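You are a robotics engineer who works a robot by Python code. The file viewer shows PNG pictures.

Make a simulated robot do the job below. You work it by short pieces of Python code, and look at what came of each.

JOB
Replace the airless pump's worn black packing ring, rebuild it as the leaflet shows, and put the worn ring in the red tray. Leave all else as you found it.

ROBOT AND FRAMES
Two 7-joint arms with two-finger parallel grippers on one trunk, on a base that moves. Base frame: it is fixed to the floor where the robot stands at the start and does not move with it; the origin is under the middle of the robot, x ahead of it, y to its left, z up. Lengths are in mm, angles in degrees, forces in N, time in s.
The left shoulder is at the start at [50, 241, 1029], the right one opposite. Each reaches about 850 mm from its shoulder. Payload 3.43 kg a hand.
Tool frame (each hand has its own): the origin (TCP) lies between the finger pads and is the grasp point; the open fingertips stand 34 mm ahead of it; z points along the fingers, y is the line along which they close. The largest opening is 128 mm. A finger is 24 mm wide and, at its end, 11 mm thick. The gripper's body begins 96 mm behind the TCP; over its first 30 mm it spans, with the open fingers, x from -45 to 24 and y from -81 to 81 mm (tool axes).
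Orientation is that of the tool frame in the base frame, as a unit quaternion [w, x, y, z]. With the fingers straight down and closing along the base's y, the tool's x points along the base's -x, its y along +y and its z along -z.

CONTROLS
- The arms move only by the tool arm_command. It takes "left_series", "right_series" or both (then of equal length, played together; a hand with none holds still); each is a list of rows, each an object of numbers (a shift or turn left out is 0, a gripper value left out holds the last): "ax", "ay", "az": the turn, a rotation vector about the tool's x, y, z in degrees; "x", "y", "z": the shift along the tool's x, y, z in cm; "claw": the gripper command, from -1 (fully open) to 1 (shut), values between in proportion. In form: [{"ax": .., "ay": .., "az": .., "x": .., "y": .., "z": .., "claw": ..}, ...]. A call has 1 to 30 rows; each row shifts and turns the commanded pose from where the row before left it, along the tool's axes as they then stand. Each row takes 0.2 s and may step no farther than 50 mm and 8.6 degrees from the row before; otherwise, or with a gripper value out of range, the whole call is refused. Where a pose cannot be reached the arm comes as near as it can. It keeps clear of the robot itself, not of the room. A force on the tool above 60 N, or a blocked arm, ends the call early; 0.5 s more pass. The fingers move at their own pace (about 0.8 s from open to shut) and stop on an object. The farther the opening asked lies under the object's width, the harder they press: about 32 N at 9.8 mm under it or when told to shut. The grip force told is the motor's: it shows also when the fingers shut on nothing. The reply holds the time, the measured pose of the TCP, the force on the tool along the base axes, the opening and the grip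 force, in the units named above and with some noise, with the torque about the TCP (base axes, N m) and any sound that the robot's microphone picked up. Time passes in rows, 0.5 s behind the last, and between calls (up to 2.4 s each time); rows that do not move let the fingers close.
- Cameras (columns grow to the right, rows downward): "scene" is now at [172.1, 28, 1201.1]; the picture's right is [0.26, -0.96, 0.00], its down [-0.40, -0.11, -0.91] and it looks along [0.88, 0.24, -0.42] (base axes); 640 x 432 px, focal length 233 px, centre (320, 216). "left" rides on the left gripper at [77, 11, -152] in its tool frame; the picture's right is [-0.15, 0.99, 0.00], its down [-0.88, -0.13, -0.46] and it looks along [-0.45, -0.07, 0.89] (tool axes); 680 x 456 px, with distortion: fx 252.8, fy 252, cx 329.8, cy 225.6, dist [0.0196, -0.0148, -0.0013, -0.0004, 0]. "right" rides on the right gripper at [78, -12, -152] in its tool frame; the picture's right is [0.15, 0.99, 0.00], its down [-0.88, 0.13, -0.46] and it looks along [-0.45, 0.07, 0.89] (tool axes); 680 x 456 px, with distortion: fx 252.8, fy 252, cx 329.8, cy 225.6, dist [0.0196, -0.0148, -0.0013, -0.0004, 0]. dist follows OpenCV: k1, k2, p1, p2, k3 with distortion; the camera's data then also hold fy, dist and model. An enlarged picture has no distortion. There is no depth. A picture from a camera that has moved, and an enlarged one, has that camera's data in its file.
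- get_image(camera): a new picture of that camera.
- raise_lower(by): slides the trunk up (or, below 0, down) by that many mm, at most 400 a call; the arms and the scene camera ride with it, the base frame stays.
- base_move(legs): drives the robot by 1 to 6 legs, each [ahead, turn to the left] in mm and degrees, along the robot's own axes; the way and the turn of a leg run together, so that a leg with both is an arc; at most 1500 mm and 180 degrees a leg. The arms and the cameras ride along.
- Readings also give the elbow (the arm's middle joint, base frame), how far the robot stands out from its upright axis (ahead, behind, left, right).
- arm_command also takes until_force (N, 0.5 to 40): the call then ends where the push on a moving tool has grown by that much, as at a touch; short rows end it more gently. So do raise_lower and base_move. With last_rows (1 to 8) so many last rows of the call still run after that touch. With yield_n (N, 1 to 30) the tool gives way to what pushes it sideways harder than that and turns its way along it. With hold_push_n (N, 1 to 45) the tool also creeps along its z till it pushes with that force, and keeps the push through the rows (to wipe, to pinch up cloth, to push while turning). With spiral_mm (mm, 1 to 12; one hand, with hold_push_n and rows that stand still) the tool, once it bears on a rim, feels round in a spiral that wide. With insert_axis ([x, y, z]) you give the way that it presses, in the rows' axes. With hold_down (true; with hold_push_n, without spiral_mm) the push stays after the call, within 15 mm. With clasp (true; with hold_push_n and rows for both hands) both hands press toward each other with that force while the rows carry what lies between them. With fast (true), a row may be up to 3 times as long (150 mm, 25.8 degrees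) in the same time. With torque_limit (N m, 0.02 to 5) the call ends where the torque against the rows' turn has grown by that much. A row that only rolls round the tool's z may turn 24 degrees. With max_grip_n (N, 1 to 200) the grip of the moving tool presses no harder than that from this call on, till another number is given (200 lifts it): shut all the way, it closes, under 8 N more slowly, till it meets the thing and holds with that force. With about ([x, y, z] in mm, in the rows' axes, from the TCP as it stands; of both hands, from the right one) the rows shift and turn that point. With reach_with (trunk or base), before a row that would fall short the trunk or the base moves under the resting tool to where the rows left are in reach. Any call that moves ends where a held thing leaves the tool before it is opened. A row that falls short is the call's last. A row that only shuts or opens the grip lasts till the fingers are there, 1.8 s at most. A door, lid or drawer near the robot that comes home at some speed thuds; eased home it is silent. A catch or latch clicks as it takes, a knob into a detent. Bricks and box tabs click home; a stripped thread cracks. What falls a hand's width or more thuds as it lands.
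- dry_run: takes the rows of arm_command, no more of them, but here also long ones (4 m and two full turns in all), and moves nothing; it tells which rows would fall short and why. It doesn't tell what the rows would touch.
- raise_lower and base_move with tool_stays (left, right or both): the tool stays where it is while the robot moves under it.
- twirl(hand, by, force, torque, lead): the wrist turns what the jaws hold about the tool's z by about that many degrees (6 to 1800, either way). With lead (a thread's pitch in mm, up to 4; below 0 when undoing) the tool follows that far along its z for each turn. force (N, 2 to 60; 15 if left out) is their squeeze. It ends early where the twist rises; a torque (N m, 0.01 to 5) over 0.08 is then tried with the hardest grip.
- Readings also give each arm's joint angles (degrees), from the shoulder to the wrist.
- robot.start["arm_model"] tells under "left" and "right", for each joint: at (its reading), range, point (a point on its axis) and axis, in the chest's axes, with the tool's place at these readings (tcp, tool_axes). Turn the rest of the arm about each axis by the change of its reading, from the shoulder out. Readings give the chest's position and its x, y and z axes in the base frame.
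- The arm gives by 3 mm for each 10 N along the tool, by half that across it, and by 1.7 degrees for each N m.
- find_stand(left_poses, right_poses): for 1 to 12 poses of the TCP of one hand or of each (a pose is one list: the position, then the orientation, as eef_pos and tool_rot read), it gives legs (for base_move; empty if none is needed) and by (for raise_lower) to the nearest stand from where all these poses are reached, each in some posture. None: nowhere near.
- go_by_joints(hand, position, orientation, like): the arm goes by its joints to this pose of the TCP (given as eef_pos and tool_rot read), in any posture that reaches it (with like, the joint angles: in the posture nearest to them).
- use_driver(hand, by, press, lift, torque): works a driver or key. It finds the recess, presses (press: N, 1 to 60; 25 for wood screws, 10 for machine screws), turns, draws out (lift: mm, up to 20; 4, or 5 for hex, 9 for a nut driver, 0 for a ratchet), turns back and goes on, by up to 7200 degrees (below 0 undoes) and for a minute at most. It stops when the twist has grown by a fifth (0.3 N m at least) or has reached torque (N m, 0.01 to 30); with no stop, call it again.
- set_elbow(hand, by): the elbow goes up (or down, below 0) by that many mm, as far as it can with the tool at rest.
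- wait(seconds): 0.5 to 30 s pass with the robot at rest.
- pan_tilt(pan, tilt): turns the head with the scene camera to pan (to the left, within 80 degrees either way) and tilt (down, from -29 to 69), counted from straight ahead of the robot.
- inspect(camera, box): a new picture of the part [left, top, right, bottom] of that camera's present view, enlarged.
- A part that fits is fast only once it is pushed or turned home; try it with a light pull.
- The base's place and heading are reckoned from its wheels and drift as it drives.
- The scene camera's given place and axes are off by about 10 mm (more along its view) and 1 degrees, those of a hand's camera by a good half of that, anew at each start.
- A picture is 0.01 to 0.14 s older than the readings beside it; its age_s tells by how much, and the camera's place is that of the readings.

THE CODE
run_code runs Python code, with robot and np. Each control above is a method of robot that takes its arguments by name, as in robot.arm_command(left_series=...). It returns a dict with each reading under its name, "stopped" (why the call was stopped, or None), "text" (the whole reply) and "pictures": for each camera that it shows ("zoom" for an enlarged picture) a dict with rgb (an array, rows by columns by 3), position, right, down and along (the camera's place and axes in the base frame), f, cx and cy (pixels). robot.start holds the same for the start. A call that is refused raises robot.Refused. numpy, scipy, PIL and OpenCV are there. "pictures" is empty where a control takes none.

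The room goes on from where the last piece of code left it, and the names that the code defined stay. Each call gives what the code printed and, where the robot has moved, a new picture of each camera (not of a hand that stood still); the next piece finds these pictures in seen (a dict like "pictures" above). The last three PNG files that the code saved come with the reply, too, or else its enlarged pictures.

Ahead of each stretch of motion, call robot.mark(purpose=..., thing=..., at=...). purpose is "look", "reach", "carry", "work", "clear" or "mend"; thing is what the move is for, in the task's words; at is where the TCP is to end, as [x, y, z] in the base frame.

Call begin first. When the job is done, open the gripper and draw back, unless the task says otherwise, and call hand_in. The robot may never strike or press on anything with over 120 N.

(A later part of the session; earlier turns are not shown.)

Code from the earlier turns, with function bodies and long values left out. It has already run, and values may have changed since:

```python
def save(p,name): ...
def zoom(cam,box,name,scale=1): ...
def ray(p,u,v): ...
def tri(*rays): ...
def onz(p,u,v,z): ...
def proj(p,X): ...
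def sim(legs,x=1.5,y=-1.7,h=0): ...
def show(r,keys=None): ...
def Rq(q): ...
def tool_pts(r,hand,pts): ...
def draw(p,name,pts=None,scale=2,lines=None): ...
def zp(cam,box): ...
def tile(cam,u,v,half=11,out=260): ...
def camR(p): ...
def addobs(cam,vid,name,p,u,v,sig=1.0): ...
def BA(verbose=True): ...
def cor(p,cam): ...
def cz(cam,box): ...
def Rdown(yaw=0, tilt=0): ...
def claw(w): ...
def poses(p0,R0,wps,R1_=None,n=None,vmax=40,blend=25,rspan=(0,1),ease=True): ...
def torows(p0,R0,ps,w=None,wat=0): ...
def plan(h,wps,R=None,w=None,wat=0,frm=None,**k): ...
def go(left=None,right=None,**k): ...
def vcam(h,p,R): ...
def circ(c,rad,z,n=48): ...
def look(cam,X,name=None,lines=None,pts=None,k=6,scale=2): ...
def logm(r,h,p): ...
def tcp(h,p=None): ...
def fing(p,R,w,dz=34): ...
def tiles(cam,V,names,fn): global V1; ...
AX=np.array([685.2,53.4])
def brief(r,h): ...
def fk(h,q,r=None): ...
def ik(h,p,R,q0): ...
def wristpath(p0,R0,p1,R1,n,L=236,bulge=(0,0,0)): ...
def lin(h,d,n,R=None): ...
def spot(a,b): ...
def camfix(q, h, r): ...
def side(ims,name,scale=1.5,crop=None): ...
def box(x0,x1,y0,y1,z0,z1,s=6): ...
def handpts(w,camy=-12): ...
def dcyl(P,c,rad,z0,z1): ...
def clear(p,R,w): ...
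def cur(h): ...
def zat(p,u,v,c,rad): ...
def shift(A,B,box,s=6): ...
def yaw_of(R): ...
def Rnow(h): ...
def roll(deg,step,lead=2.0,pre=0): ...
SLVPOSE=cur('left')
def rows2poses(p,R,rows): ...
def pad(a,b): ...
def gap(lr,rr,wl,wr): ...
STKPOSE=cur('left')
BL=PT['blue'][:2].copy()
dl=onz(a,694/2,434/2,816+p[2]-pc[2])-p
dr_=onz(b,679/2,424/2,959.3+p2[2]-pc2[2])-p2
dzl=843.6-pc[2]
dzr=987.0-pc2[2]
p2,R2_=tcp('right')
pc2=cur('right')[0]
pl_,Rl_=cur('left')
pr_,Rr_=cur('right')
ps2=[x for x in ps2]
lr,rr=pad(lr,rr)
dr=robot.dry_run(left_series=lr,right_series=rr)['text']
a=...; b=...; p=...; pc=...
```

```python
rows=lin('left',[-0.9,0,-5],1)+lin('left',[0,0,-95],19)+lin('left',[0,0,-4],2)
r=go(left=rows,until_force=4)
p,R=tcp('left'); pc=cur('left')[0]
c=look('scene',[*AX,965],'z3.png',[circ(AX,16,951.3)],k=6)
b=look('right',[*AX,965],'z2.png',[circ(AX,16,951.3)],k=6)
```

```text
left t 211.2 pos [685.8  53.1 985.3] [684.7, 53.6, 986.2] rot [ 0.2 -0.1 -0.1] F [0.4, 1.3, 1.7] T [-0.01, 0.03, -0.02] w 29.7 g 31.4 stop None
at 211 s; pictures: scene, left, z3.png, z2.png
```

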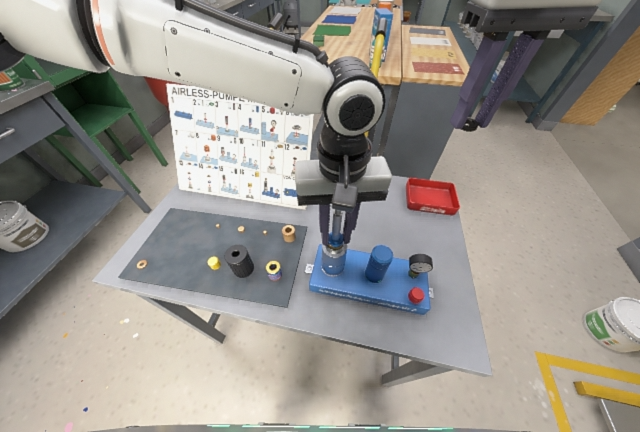

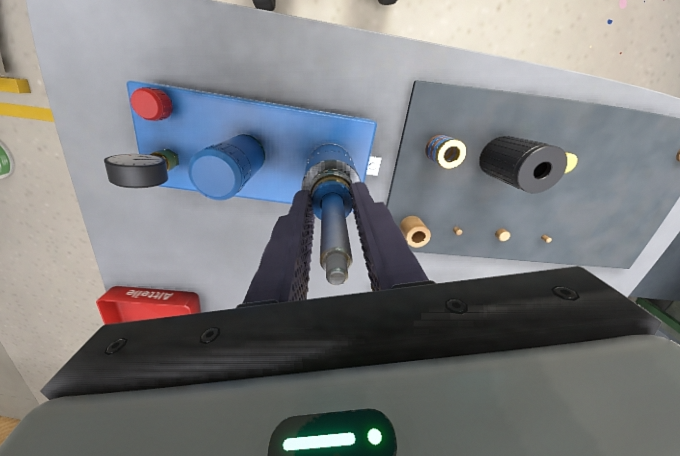

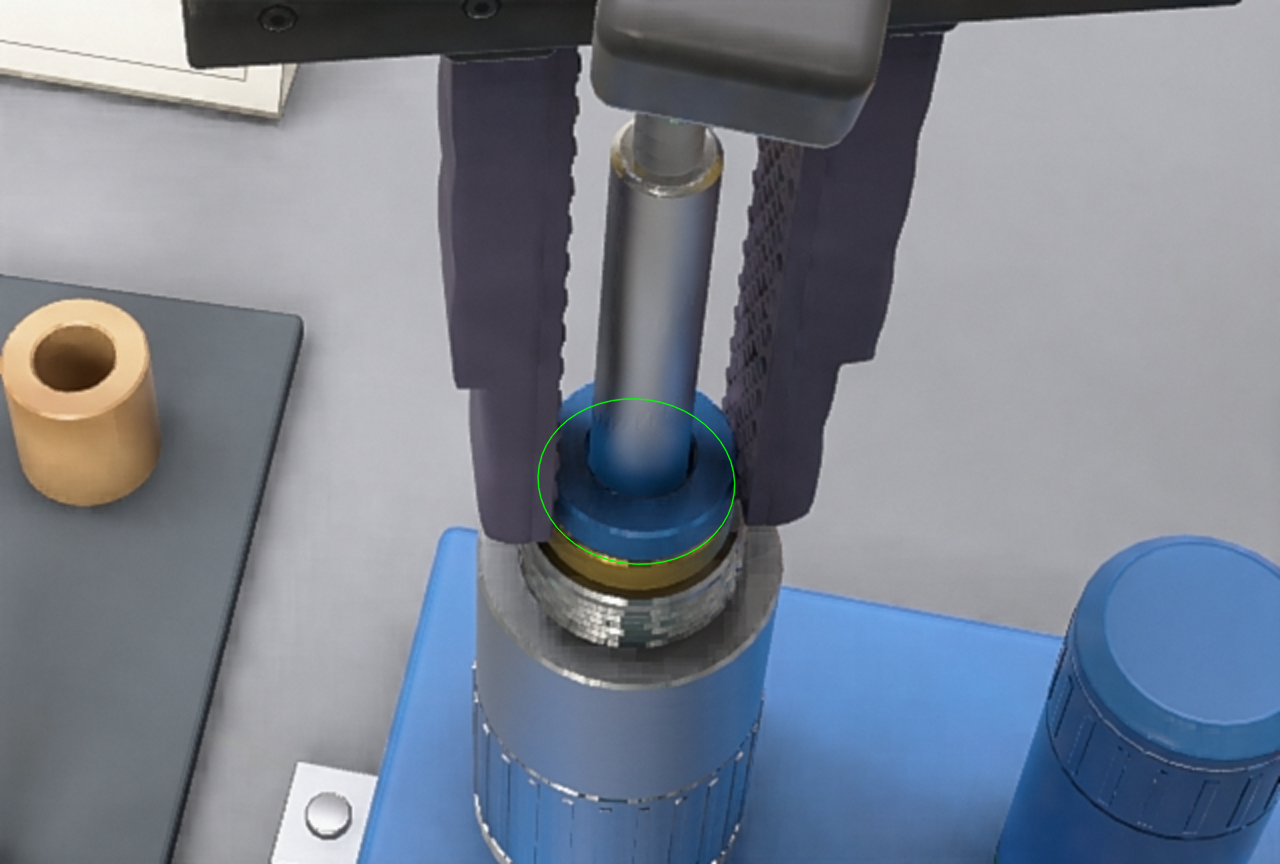

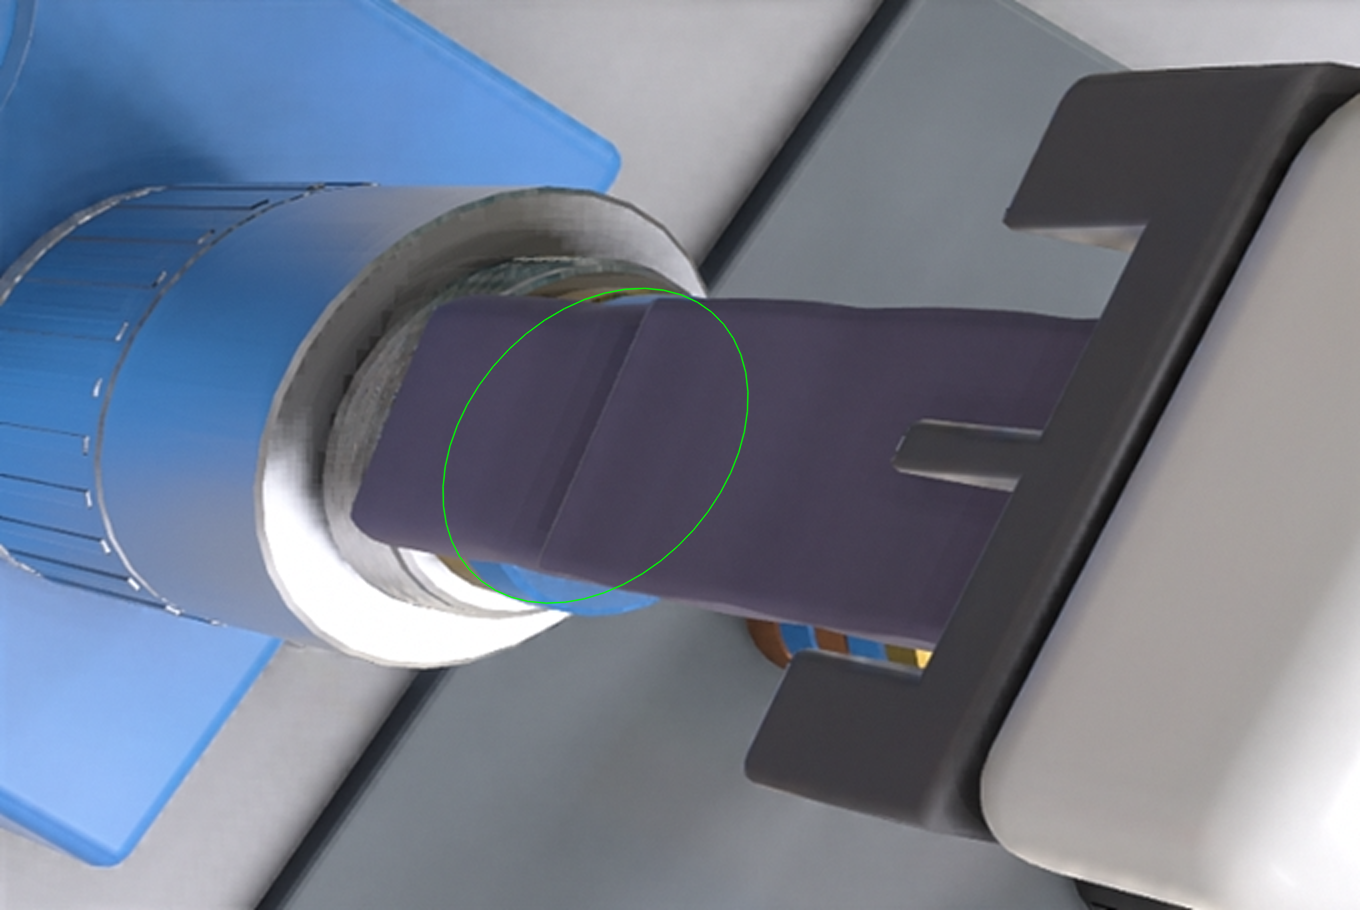

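```python
robot.mark(purpose='reach',thing='five rings above the worn ring',at=[691,191,844])
pl_,Rl_=cur('left'); SP=STKPOSE[0][:2]+[0.4,0]
rows=[dict(claw=claw(42)),dict()]+plan('left',[[*pl_[:2],1112],[SP[0],SP[1]-2,1108],[*SP,890]],Rdown(0),blend=[25,60],vmax=34)
print([ (int(dcyl(p+R.apply(handpts(42,12)),AX,8,840,1047))) for p,R in rows2poses(pl_,Rl_,rows)])
r=go(left=rows)
p,R=tcp('left'); pc=cur('left')[0]
a=look('left',[*SP,845],'z1.png',[circ(p,16,847.7+p[2]-pc[2])],k=5)
c=look('scene',[*AX,965],'z3.png',[circ(AX,16,959.3)],k=6)
```

```text
[12, 12, 12, 12, 12, 12, 28, 29, 44, 68, 87, 88, 81, 58, 46, 46, 47, 47]
left t 215.6 pos [690.1 191.7 887.5] [689.4, 191.9, 887.3] rot [-0.  -0.   0.3] F [-0.1, -0.7, 0.0] T [-0.02, 0.04, 0.0] w 41.9 g 0.1 stop None
at 216 s; pictures: scene, left, z1.png, z3.png
```

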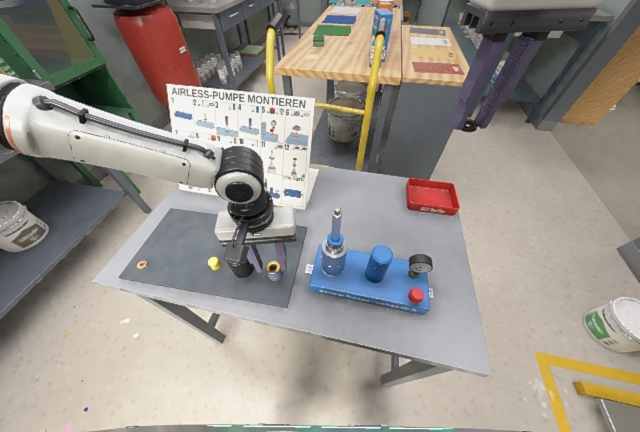

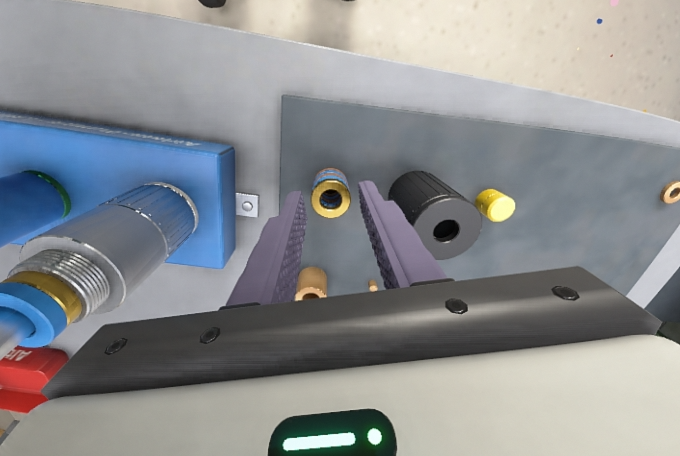

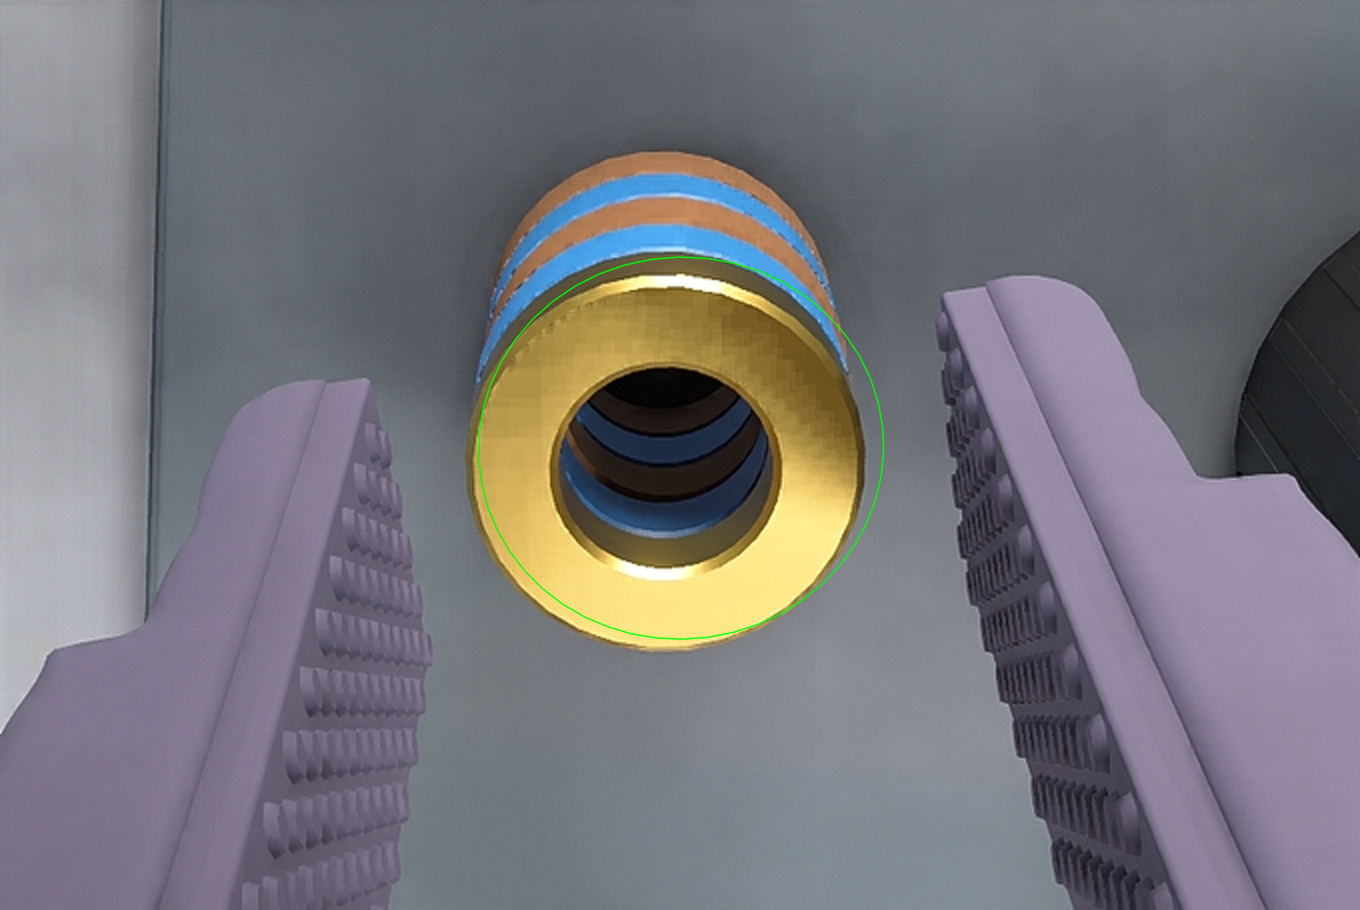

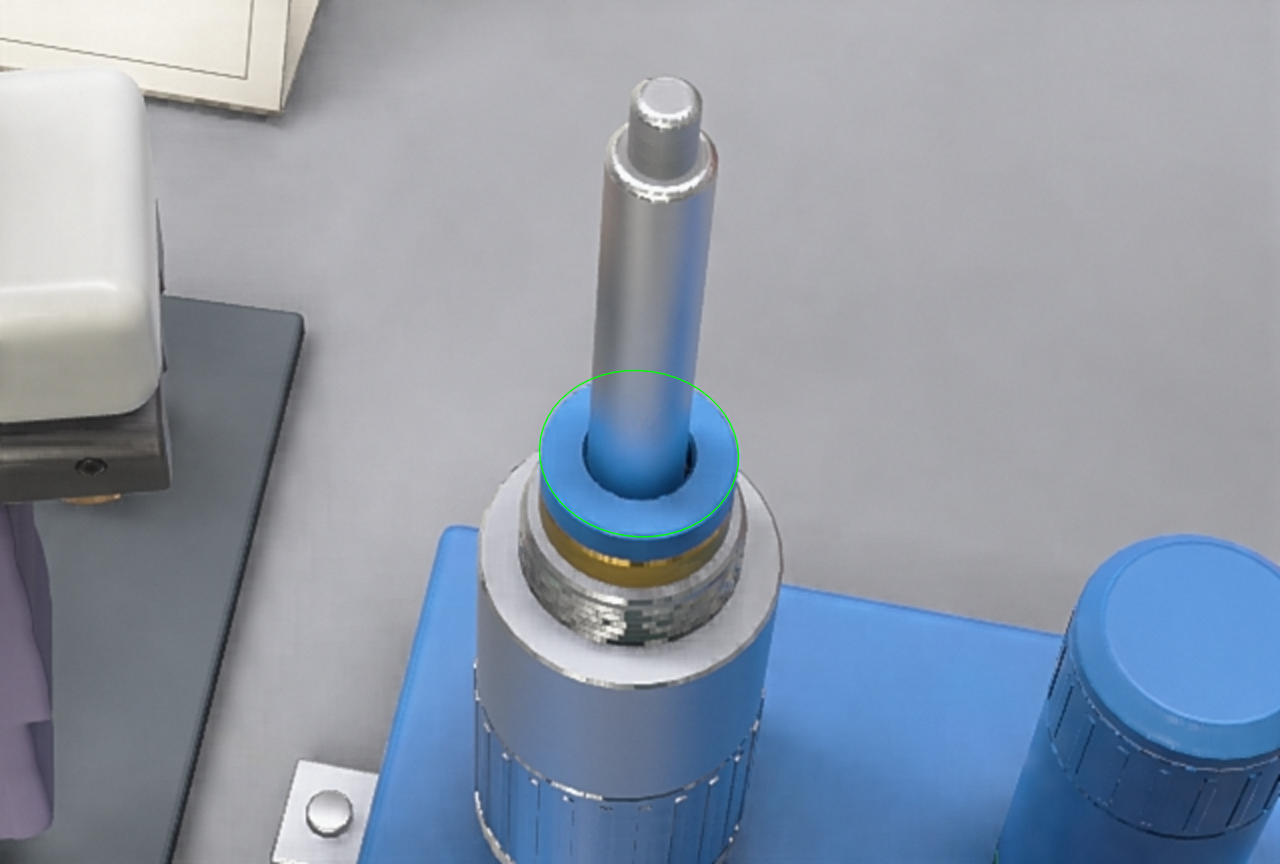

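```python
dl=onz(a,666/2,470/2,847.7+p[2]-pc[2])-p; print(dl); dz=844.4-pc[2]
rows=lin('left',[dl[0]*.85,dl[1]*.85,dz*0.25],1)+lin('left',[0,0,dz*.6],2)+lin('left',[0,0,dz*.15],1)+[dict(claw=1.0)]
r=go(left=rows); STKGRIP2=cur('left')
p,R=tcp('left'); pc=cur('left')[0]
a=look('left',[p[0],p[1],p[2]-10],'z1.png',[circ(p,16,847.7+p[2]-pc[2]),circ(p,16,807.7+p[2]-pc[2])],k=5)
```

```text
[  1.10171694  -1.40457646 -39.67275562]
left t 217.7 pos [691.8 190.6 845.3] [690.6, 189.6, 845.8] rot [ 0.  -0.1  0.3] F [-0.3, -0.8, -0.7] T [0.01, 0.0, 0.02] w 30.8 g 31.8 stop None
at 218 s; pictures: scene, left, z1.png
```

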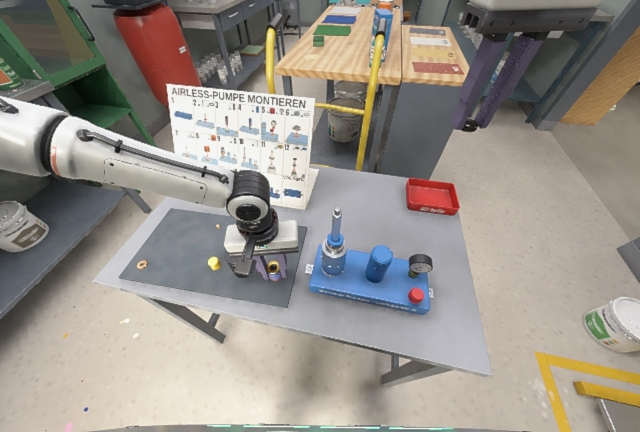

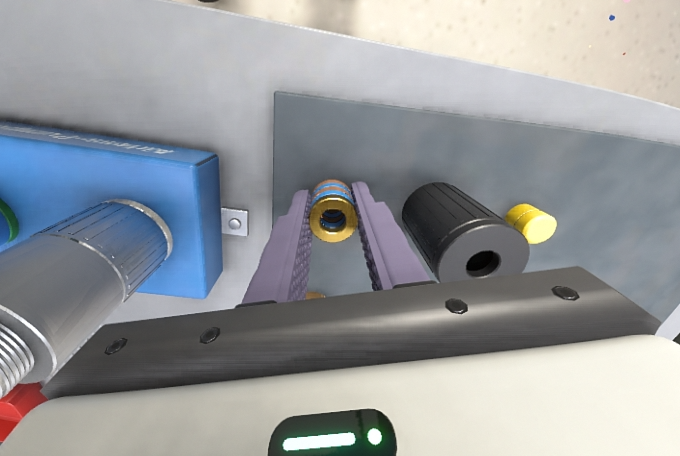

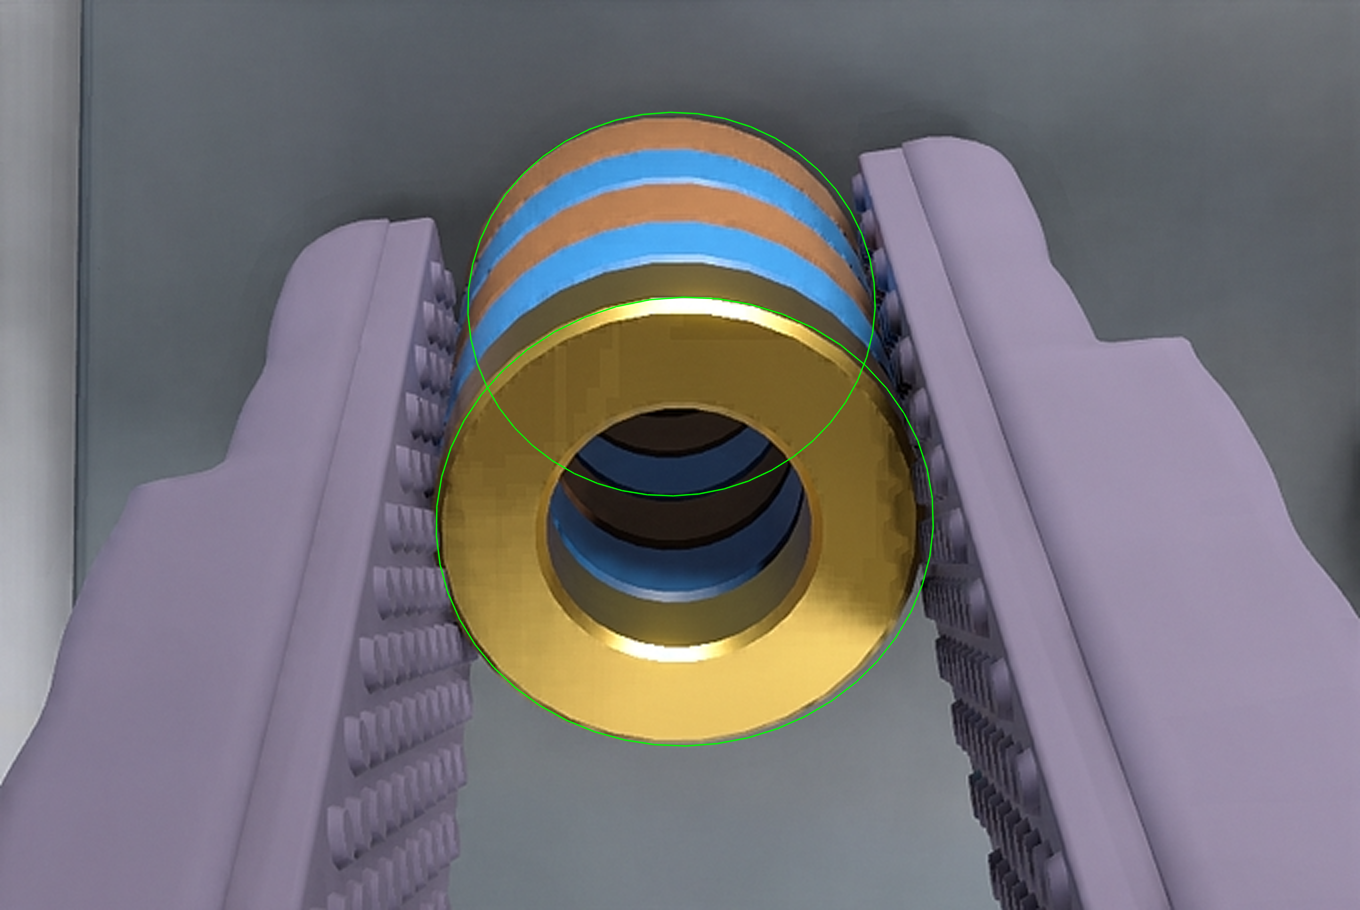

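```python
robot.mark(purpose='carry',thing='five rings above the worn ring',at=[685,53,997])
ref=a
r=go(left=lin('left',[0,0,5],1)+lin('left',[0,0,30],2))
p,R=tcp('left')
a=look('left',[p[0],p[1],p[2]-10],'z1.png',None,k=5)
s1=shift(ref,a,(290,62,380,100)); s2=shift(ref,a,(410,66,480,130)); print(s1,s2)
if r['stopped'] is None and s1[2]>0.85 and abs(s1[1]-s2[1])<2:
    pl_,Rl_=cur('left')
    rows=plan('left',[[pl_[0],pl_[1],1125],[*AX,1125],[*AX,1091]],Rdown(0),blend=[60,28],vmax=32)
    r=go(left=rows)
    p,R=tcp('left'); pc=cur('left')[0]
    dz=p[2]-pc[2]
    a=look('left',[*AX,1040],'z1.png',[circ(p,16,959.3+dz),circ(p,8,1033+dz),circ(p,8,1000+dz),circ(p,26,927+dz)],k=4)
    c=look('scene',[*AX,1050],'z3.png',[circ(AX,8,1033),circ(AX,16,pc[2]-38)],k=6)
    b=look('right',[*AX,1050],'z2.png',[circ(AX,8,1025),circ(AX,16,pc[2]-38)],k=6)
```

```text
left t 218.8 pos [690.3 191.3 880.3] [690.7, 190.2, 878.8] rot [-0.   0.   0.3] F [0.2, 0.2, -1.0] T [0.02, 0.03, -0.02] w 30.7 g 31.9 stop None
(0.0, -0.88, 0.87) (0.12, -1.0, 0.92)
left t 222.0 pos [ 686.2   53.  1092.9] [688.3, 53.0, 1091.3] rot [-0.1 -0.1 -0.2] F [-0.1, -0.2, -1.0] T [-0.04, -0.04, -0.01] w 30.7 g 32.1 stop None
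at 222 s; pictures: scene, left, z1.png, z3.png, z2.png
```

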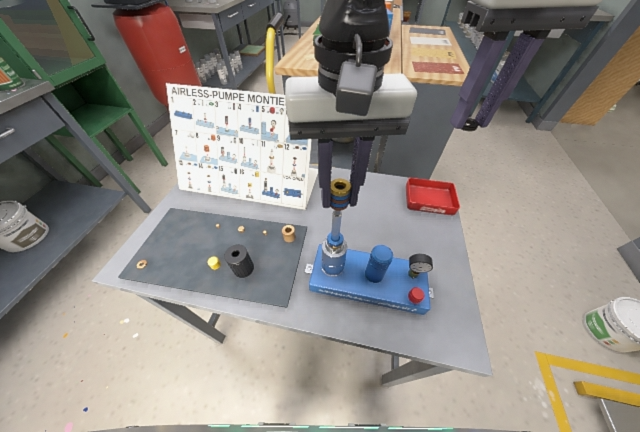

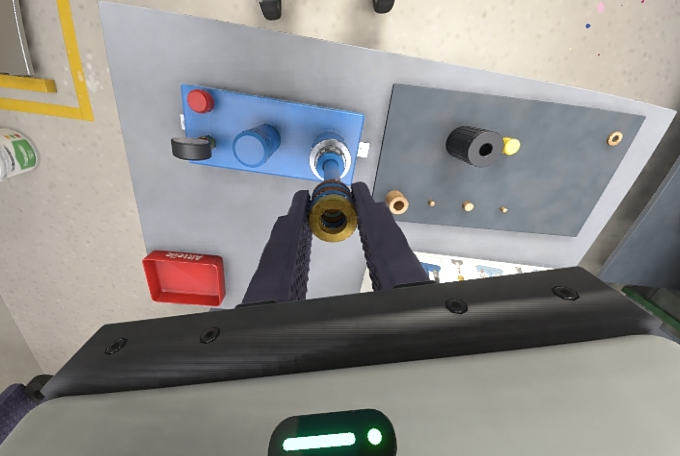

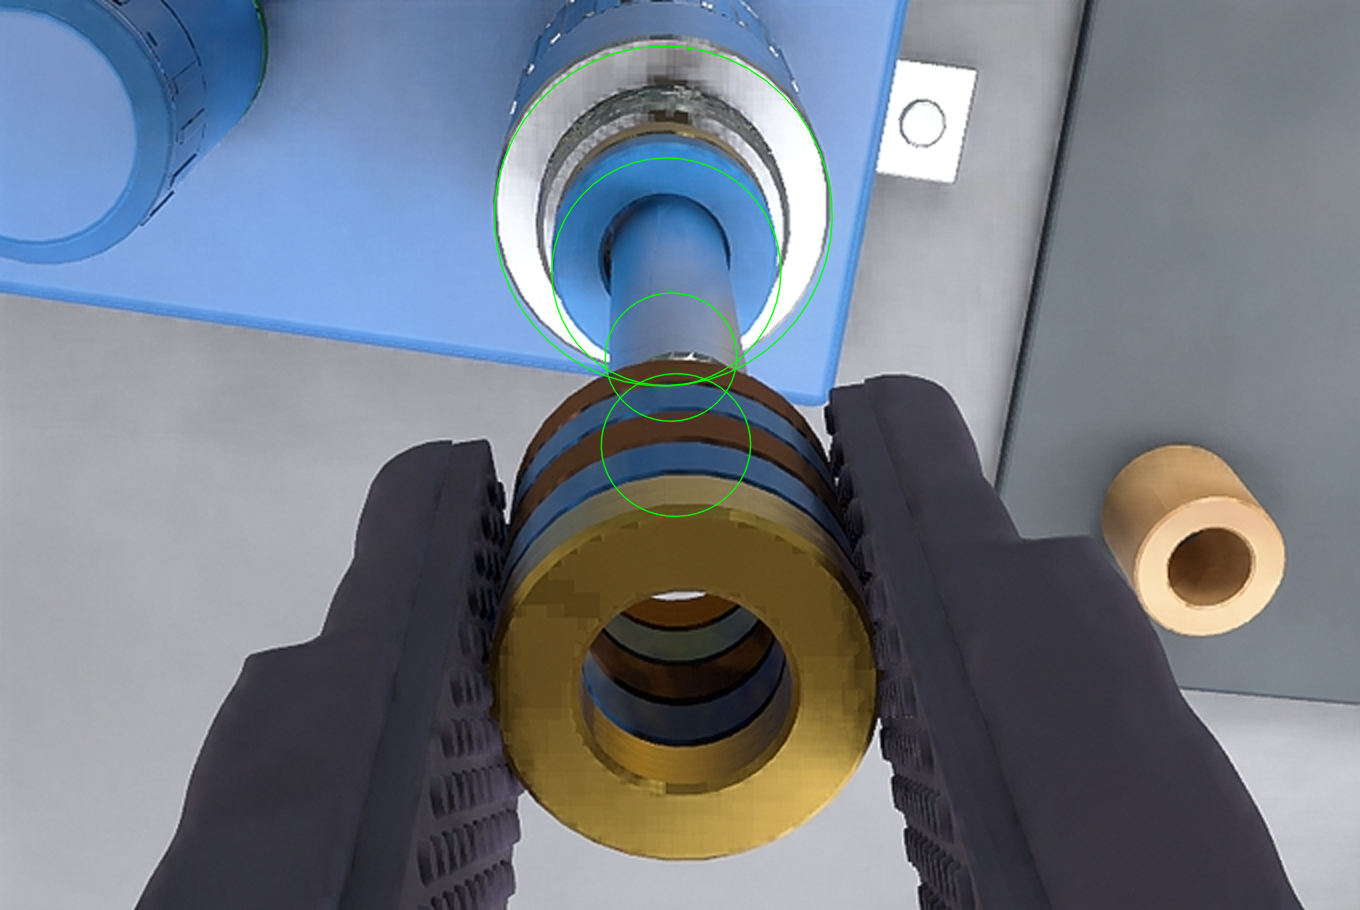

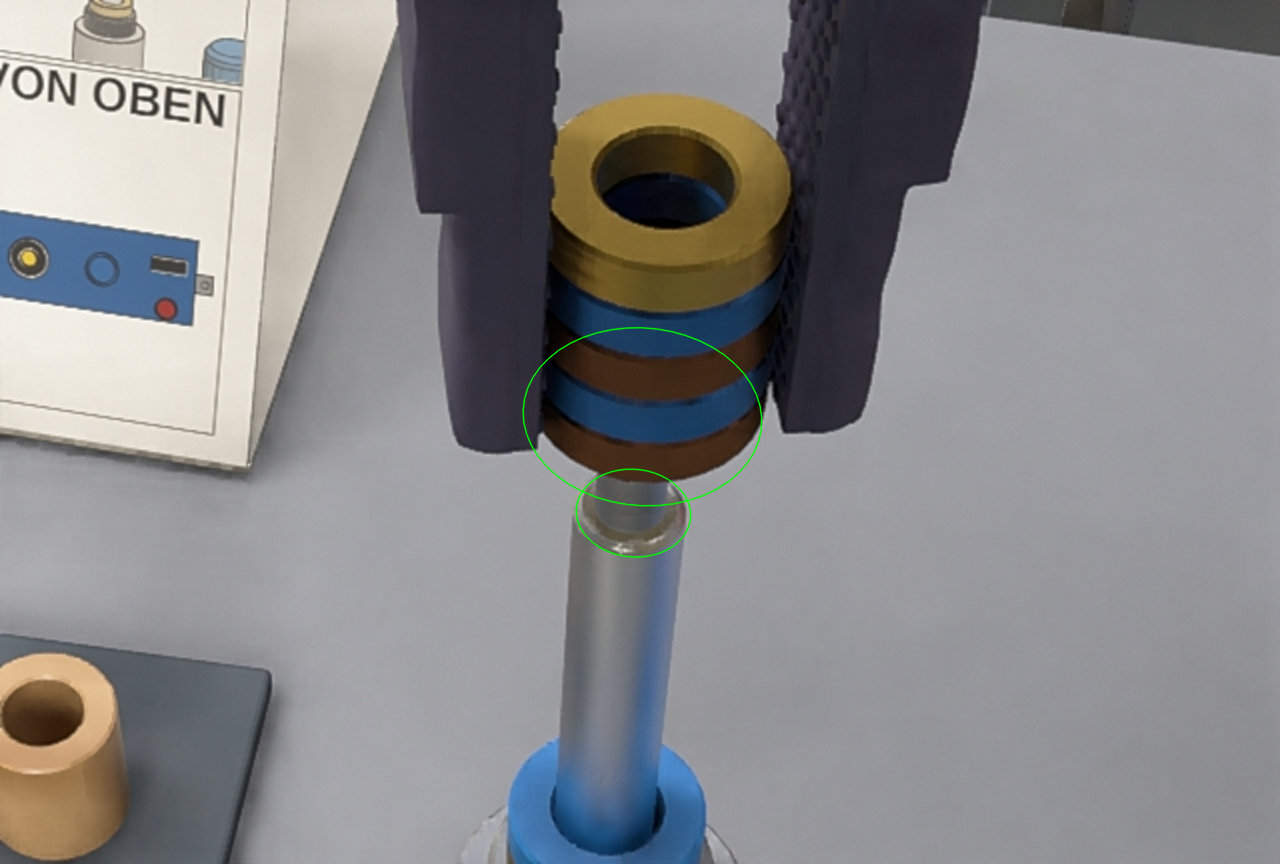

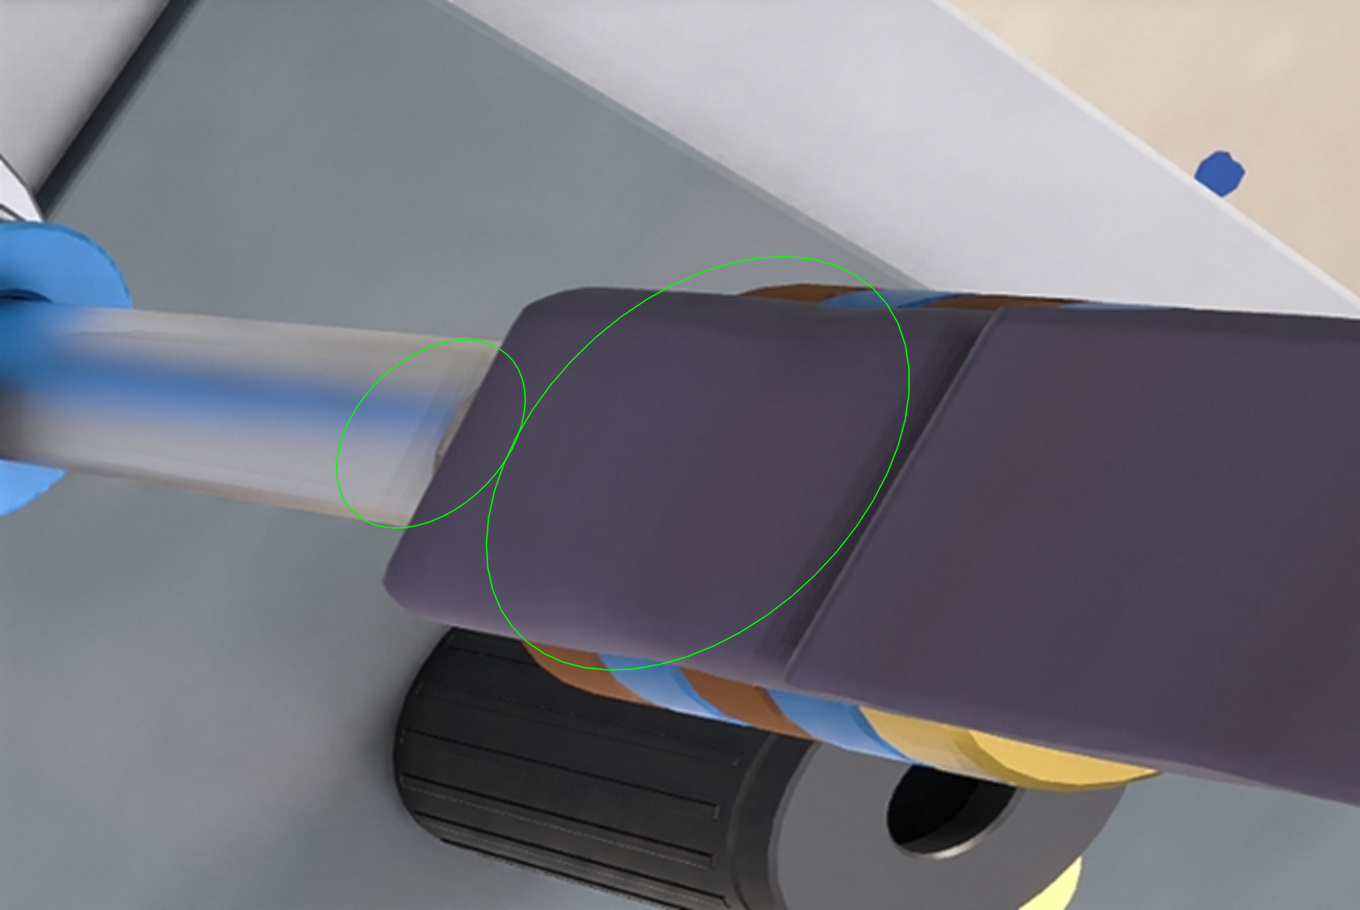

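```python
rows=lin('left',[-2.3,0.2,-4],1)+lin('left',[0,0,-90],18)+lin('left',[0,0,-5],2)
r=go(left=rows,until_force=5)
p,R=tcp('left'); pc=cur('left')[0]
c=look('scene',[*AX,985],'z3.png',[circ(AX,16,959.3),circ(AX,16,999.3)],k=6)
b=look('right',[*AX,975],'z2.png',[circ(AX,16,959.3)],k=6)
```

```text
left t 227.0 pos [683.6  53.4 994.4] [683.2, 52.8, 995.1] rot [ 0.  -0.1 -0.2] F [0.4, -0.4, -0.4] T [-0.01, -0.03, 0.02] w 30.7 g 32.4 stop stopped in row 21 (left hand): the force on the tool changed by as much as was asked; the commanded pose now lies on the row's line, as far along as the tool got
    ["stopped in row 21 (left hand): the force on the tool changed by as much as was asked; the commanded pose now lies on the row's line, as far along as the tool got"]
at 227 s; pictures: scene, left, z3.png, z2.png
```

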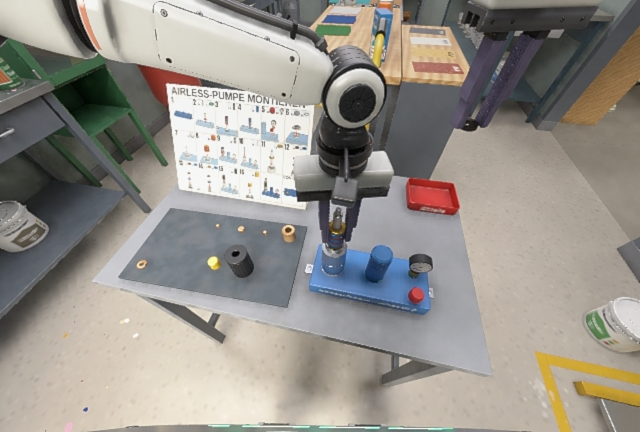

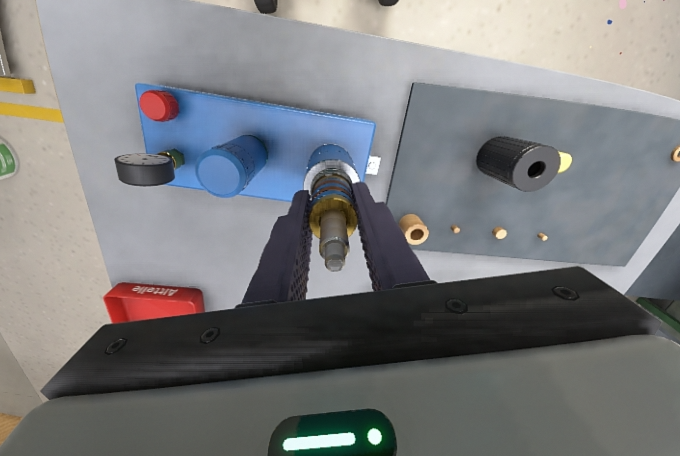

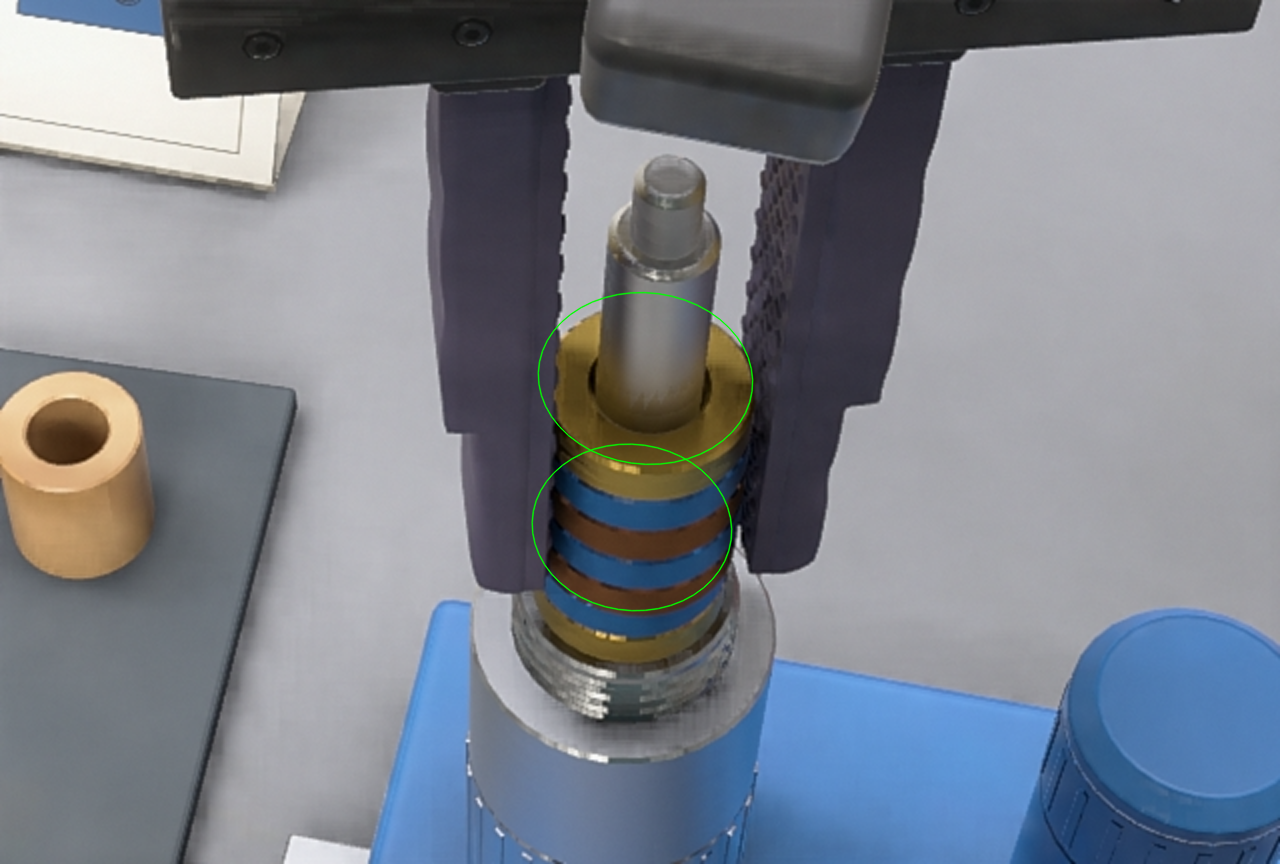

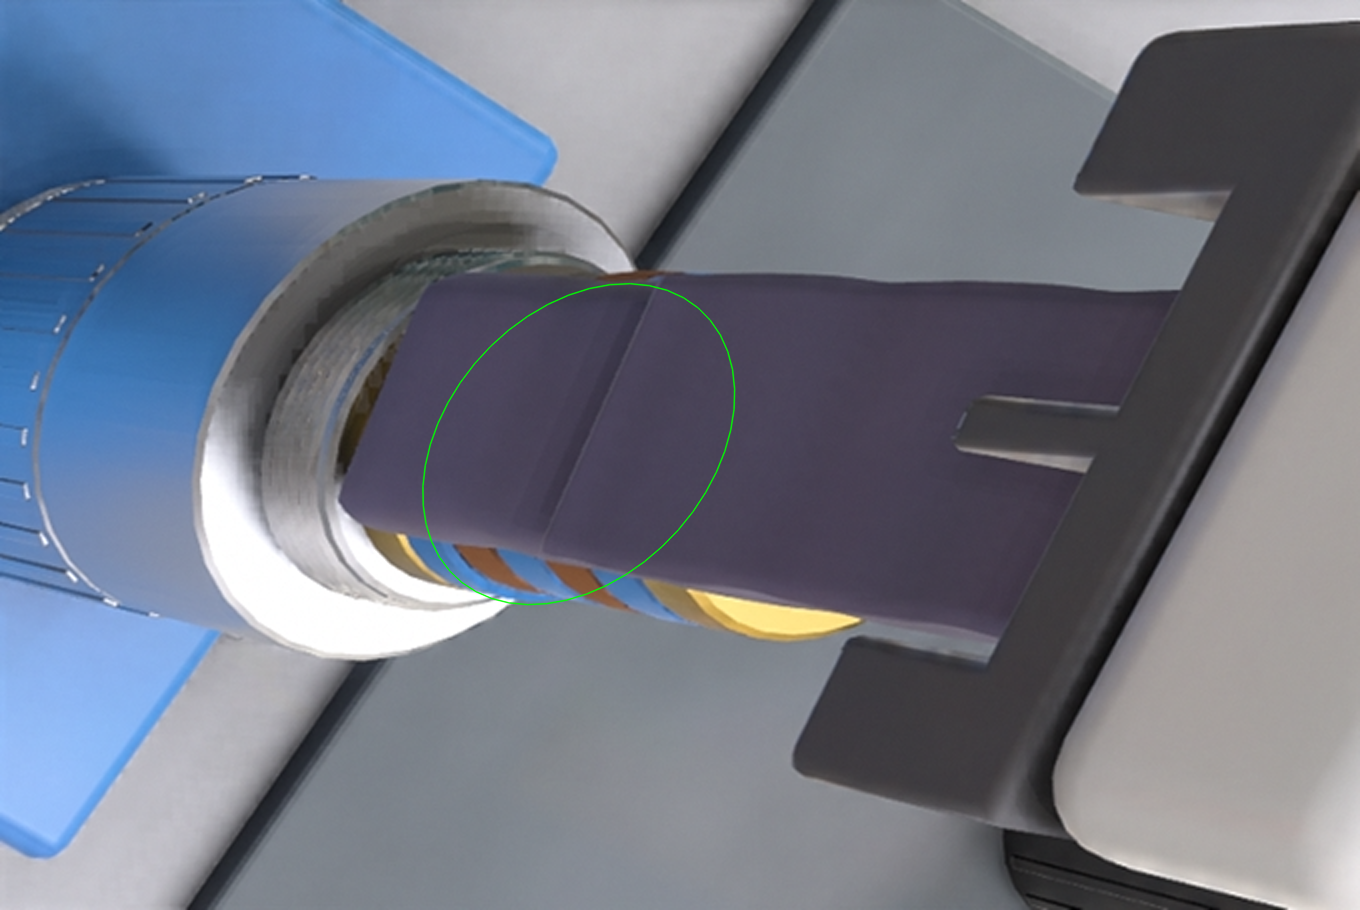

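```python
robot.mark(purpose='reach',thing='black packing nut',at=[712,267,883])
pl_,Rl_=cur('left'); SP=SLVPOSE[0][:2]+[-0.5,0]
rows=[dict(claw=claw(44)),dict()]+plan('left',[[*pl_[:2],1112],[SP[0],SP[1],1100],[*SP,927]],Rdown(0),blend=[25,90],vmax=36,w=64,wat=5)
r=go(left=rows)
p,R=tcp('left'); pc=cur('left')[0]
a=look('left',[*SP,882],'z1.png',[circ(p,24.3,882.2+p[2]-pc[2])],k=4)
c=look('scene',[*AX,985],'z3.png',None,k=6)
b=look('right',[*AX,985],'z2.png',[circ(AX,16,999.3),circ(AX,4,1046.5)],k=4.5)
```

```text
left t 231.2 pos [710.1 268.9 925.3] [710.8, 267.1, 925.3] rot [-0.   0.3 -0.2] F [0.0, 0.8, -0.1] T [-0.01, -0.02, 0.0] w 63.6 g 0.1 stop None
at 231 s; pictures: scene, left, z1.png, z3.png, z2.png
```

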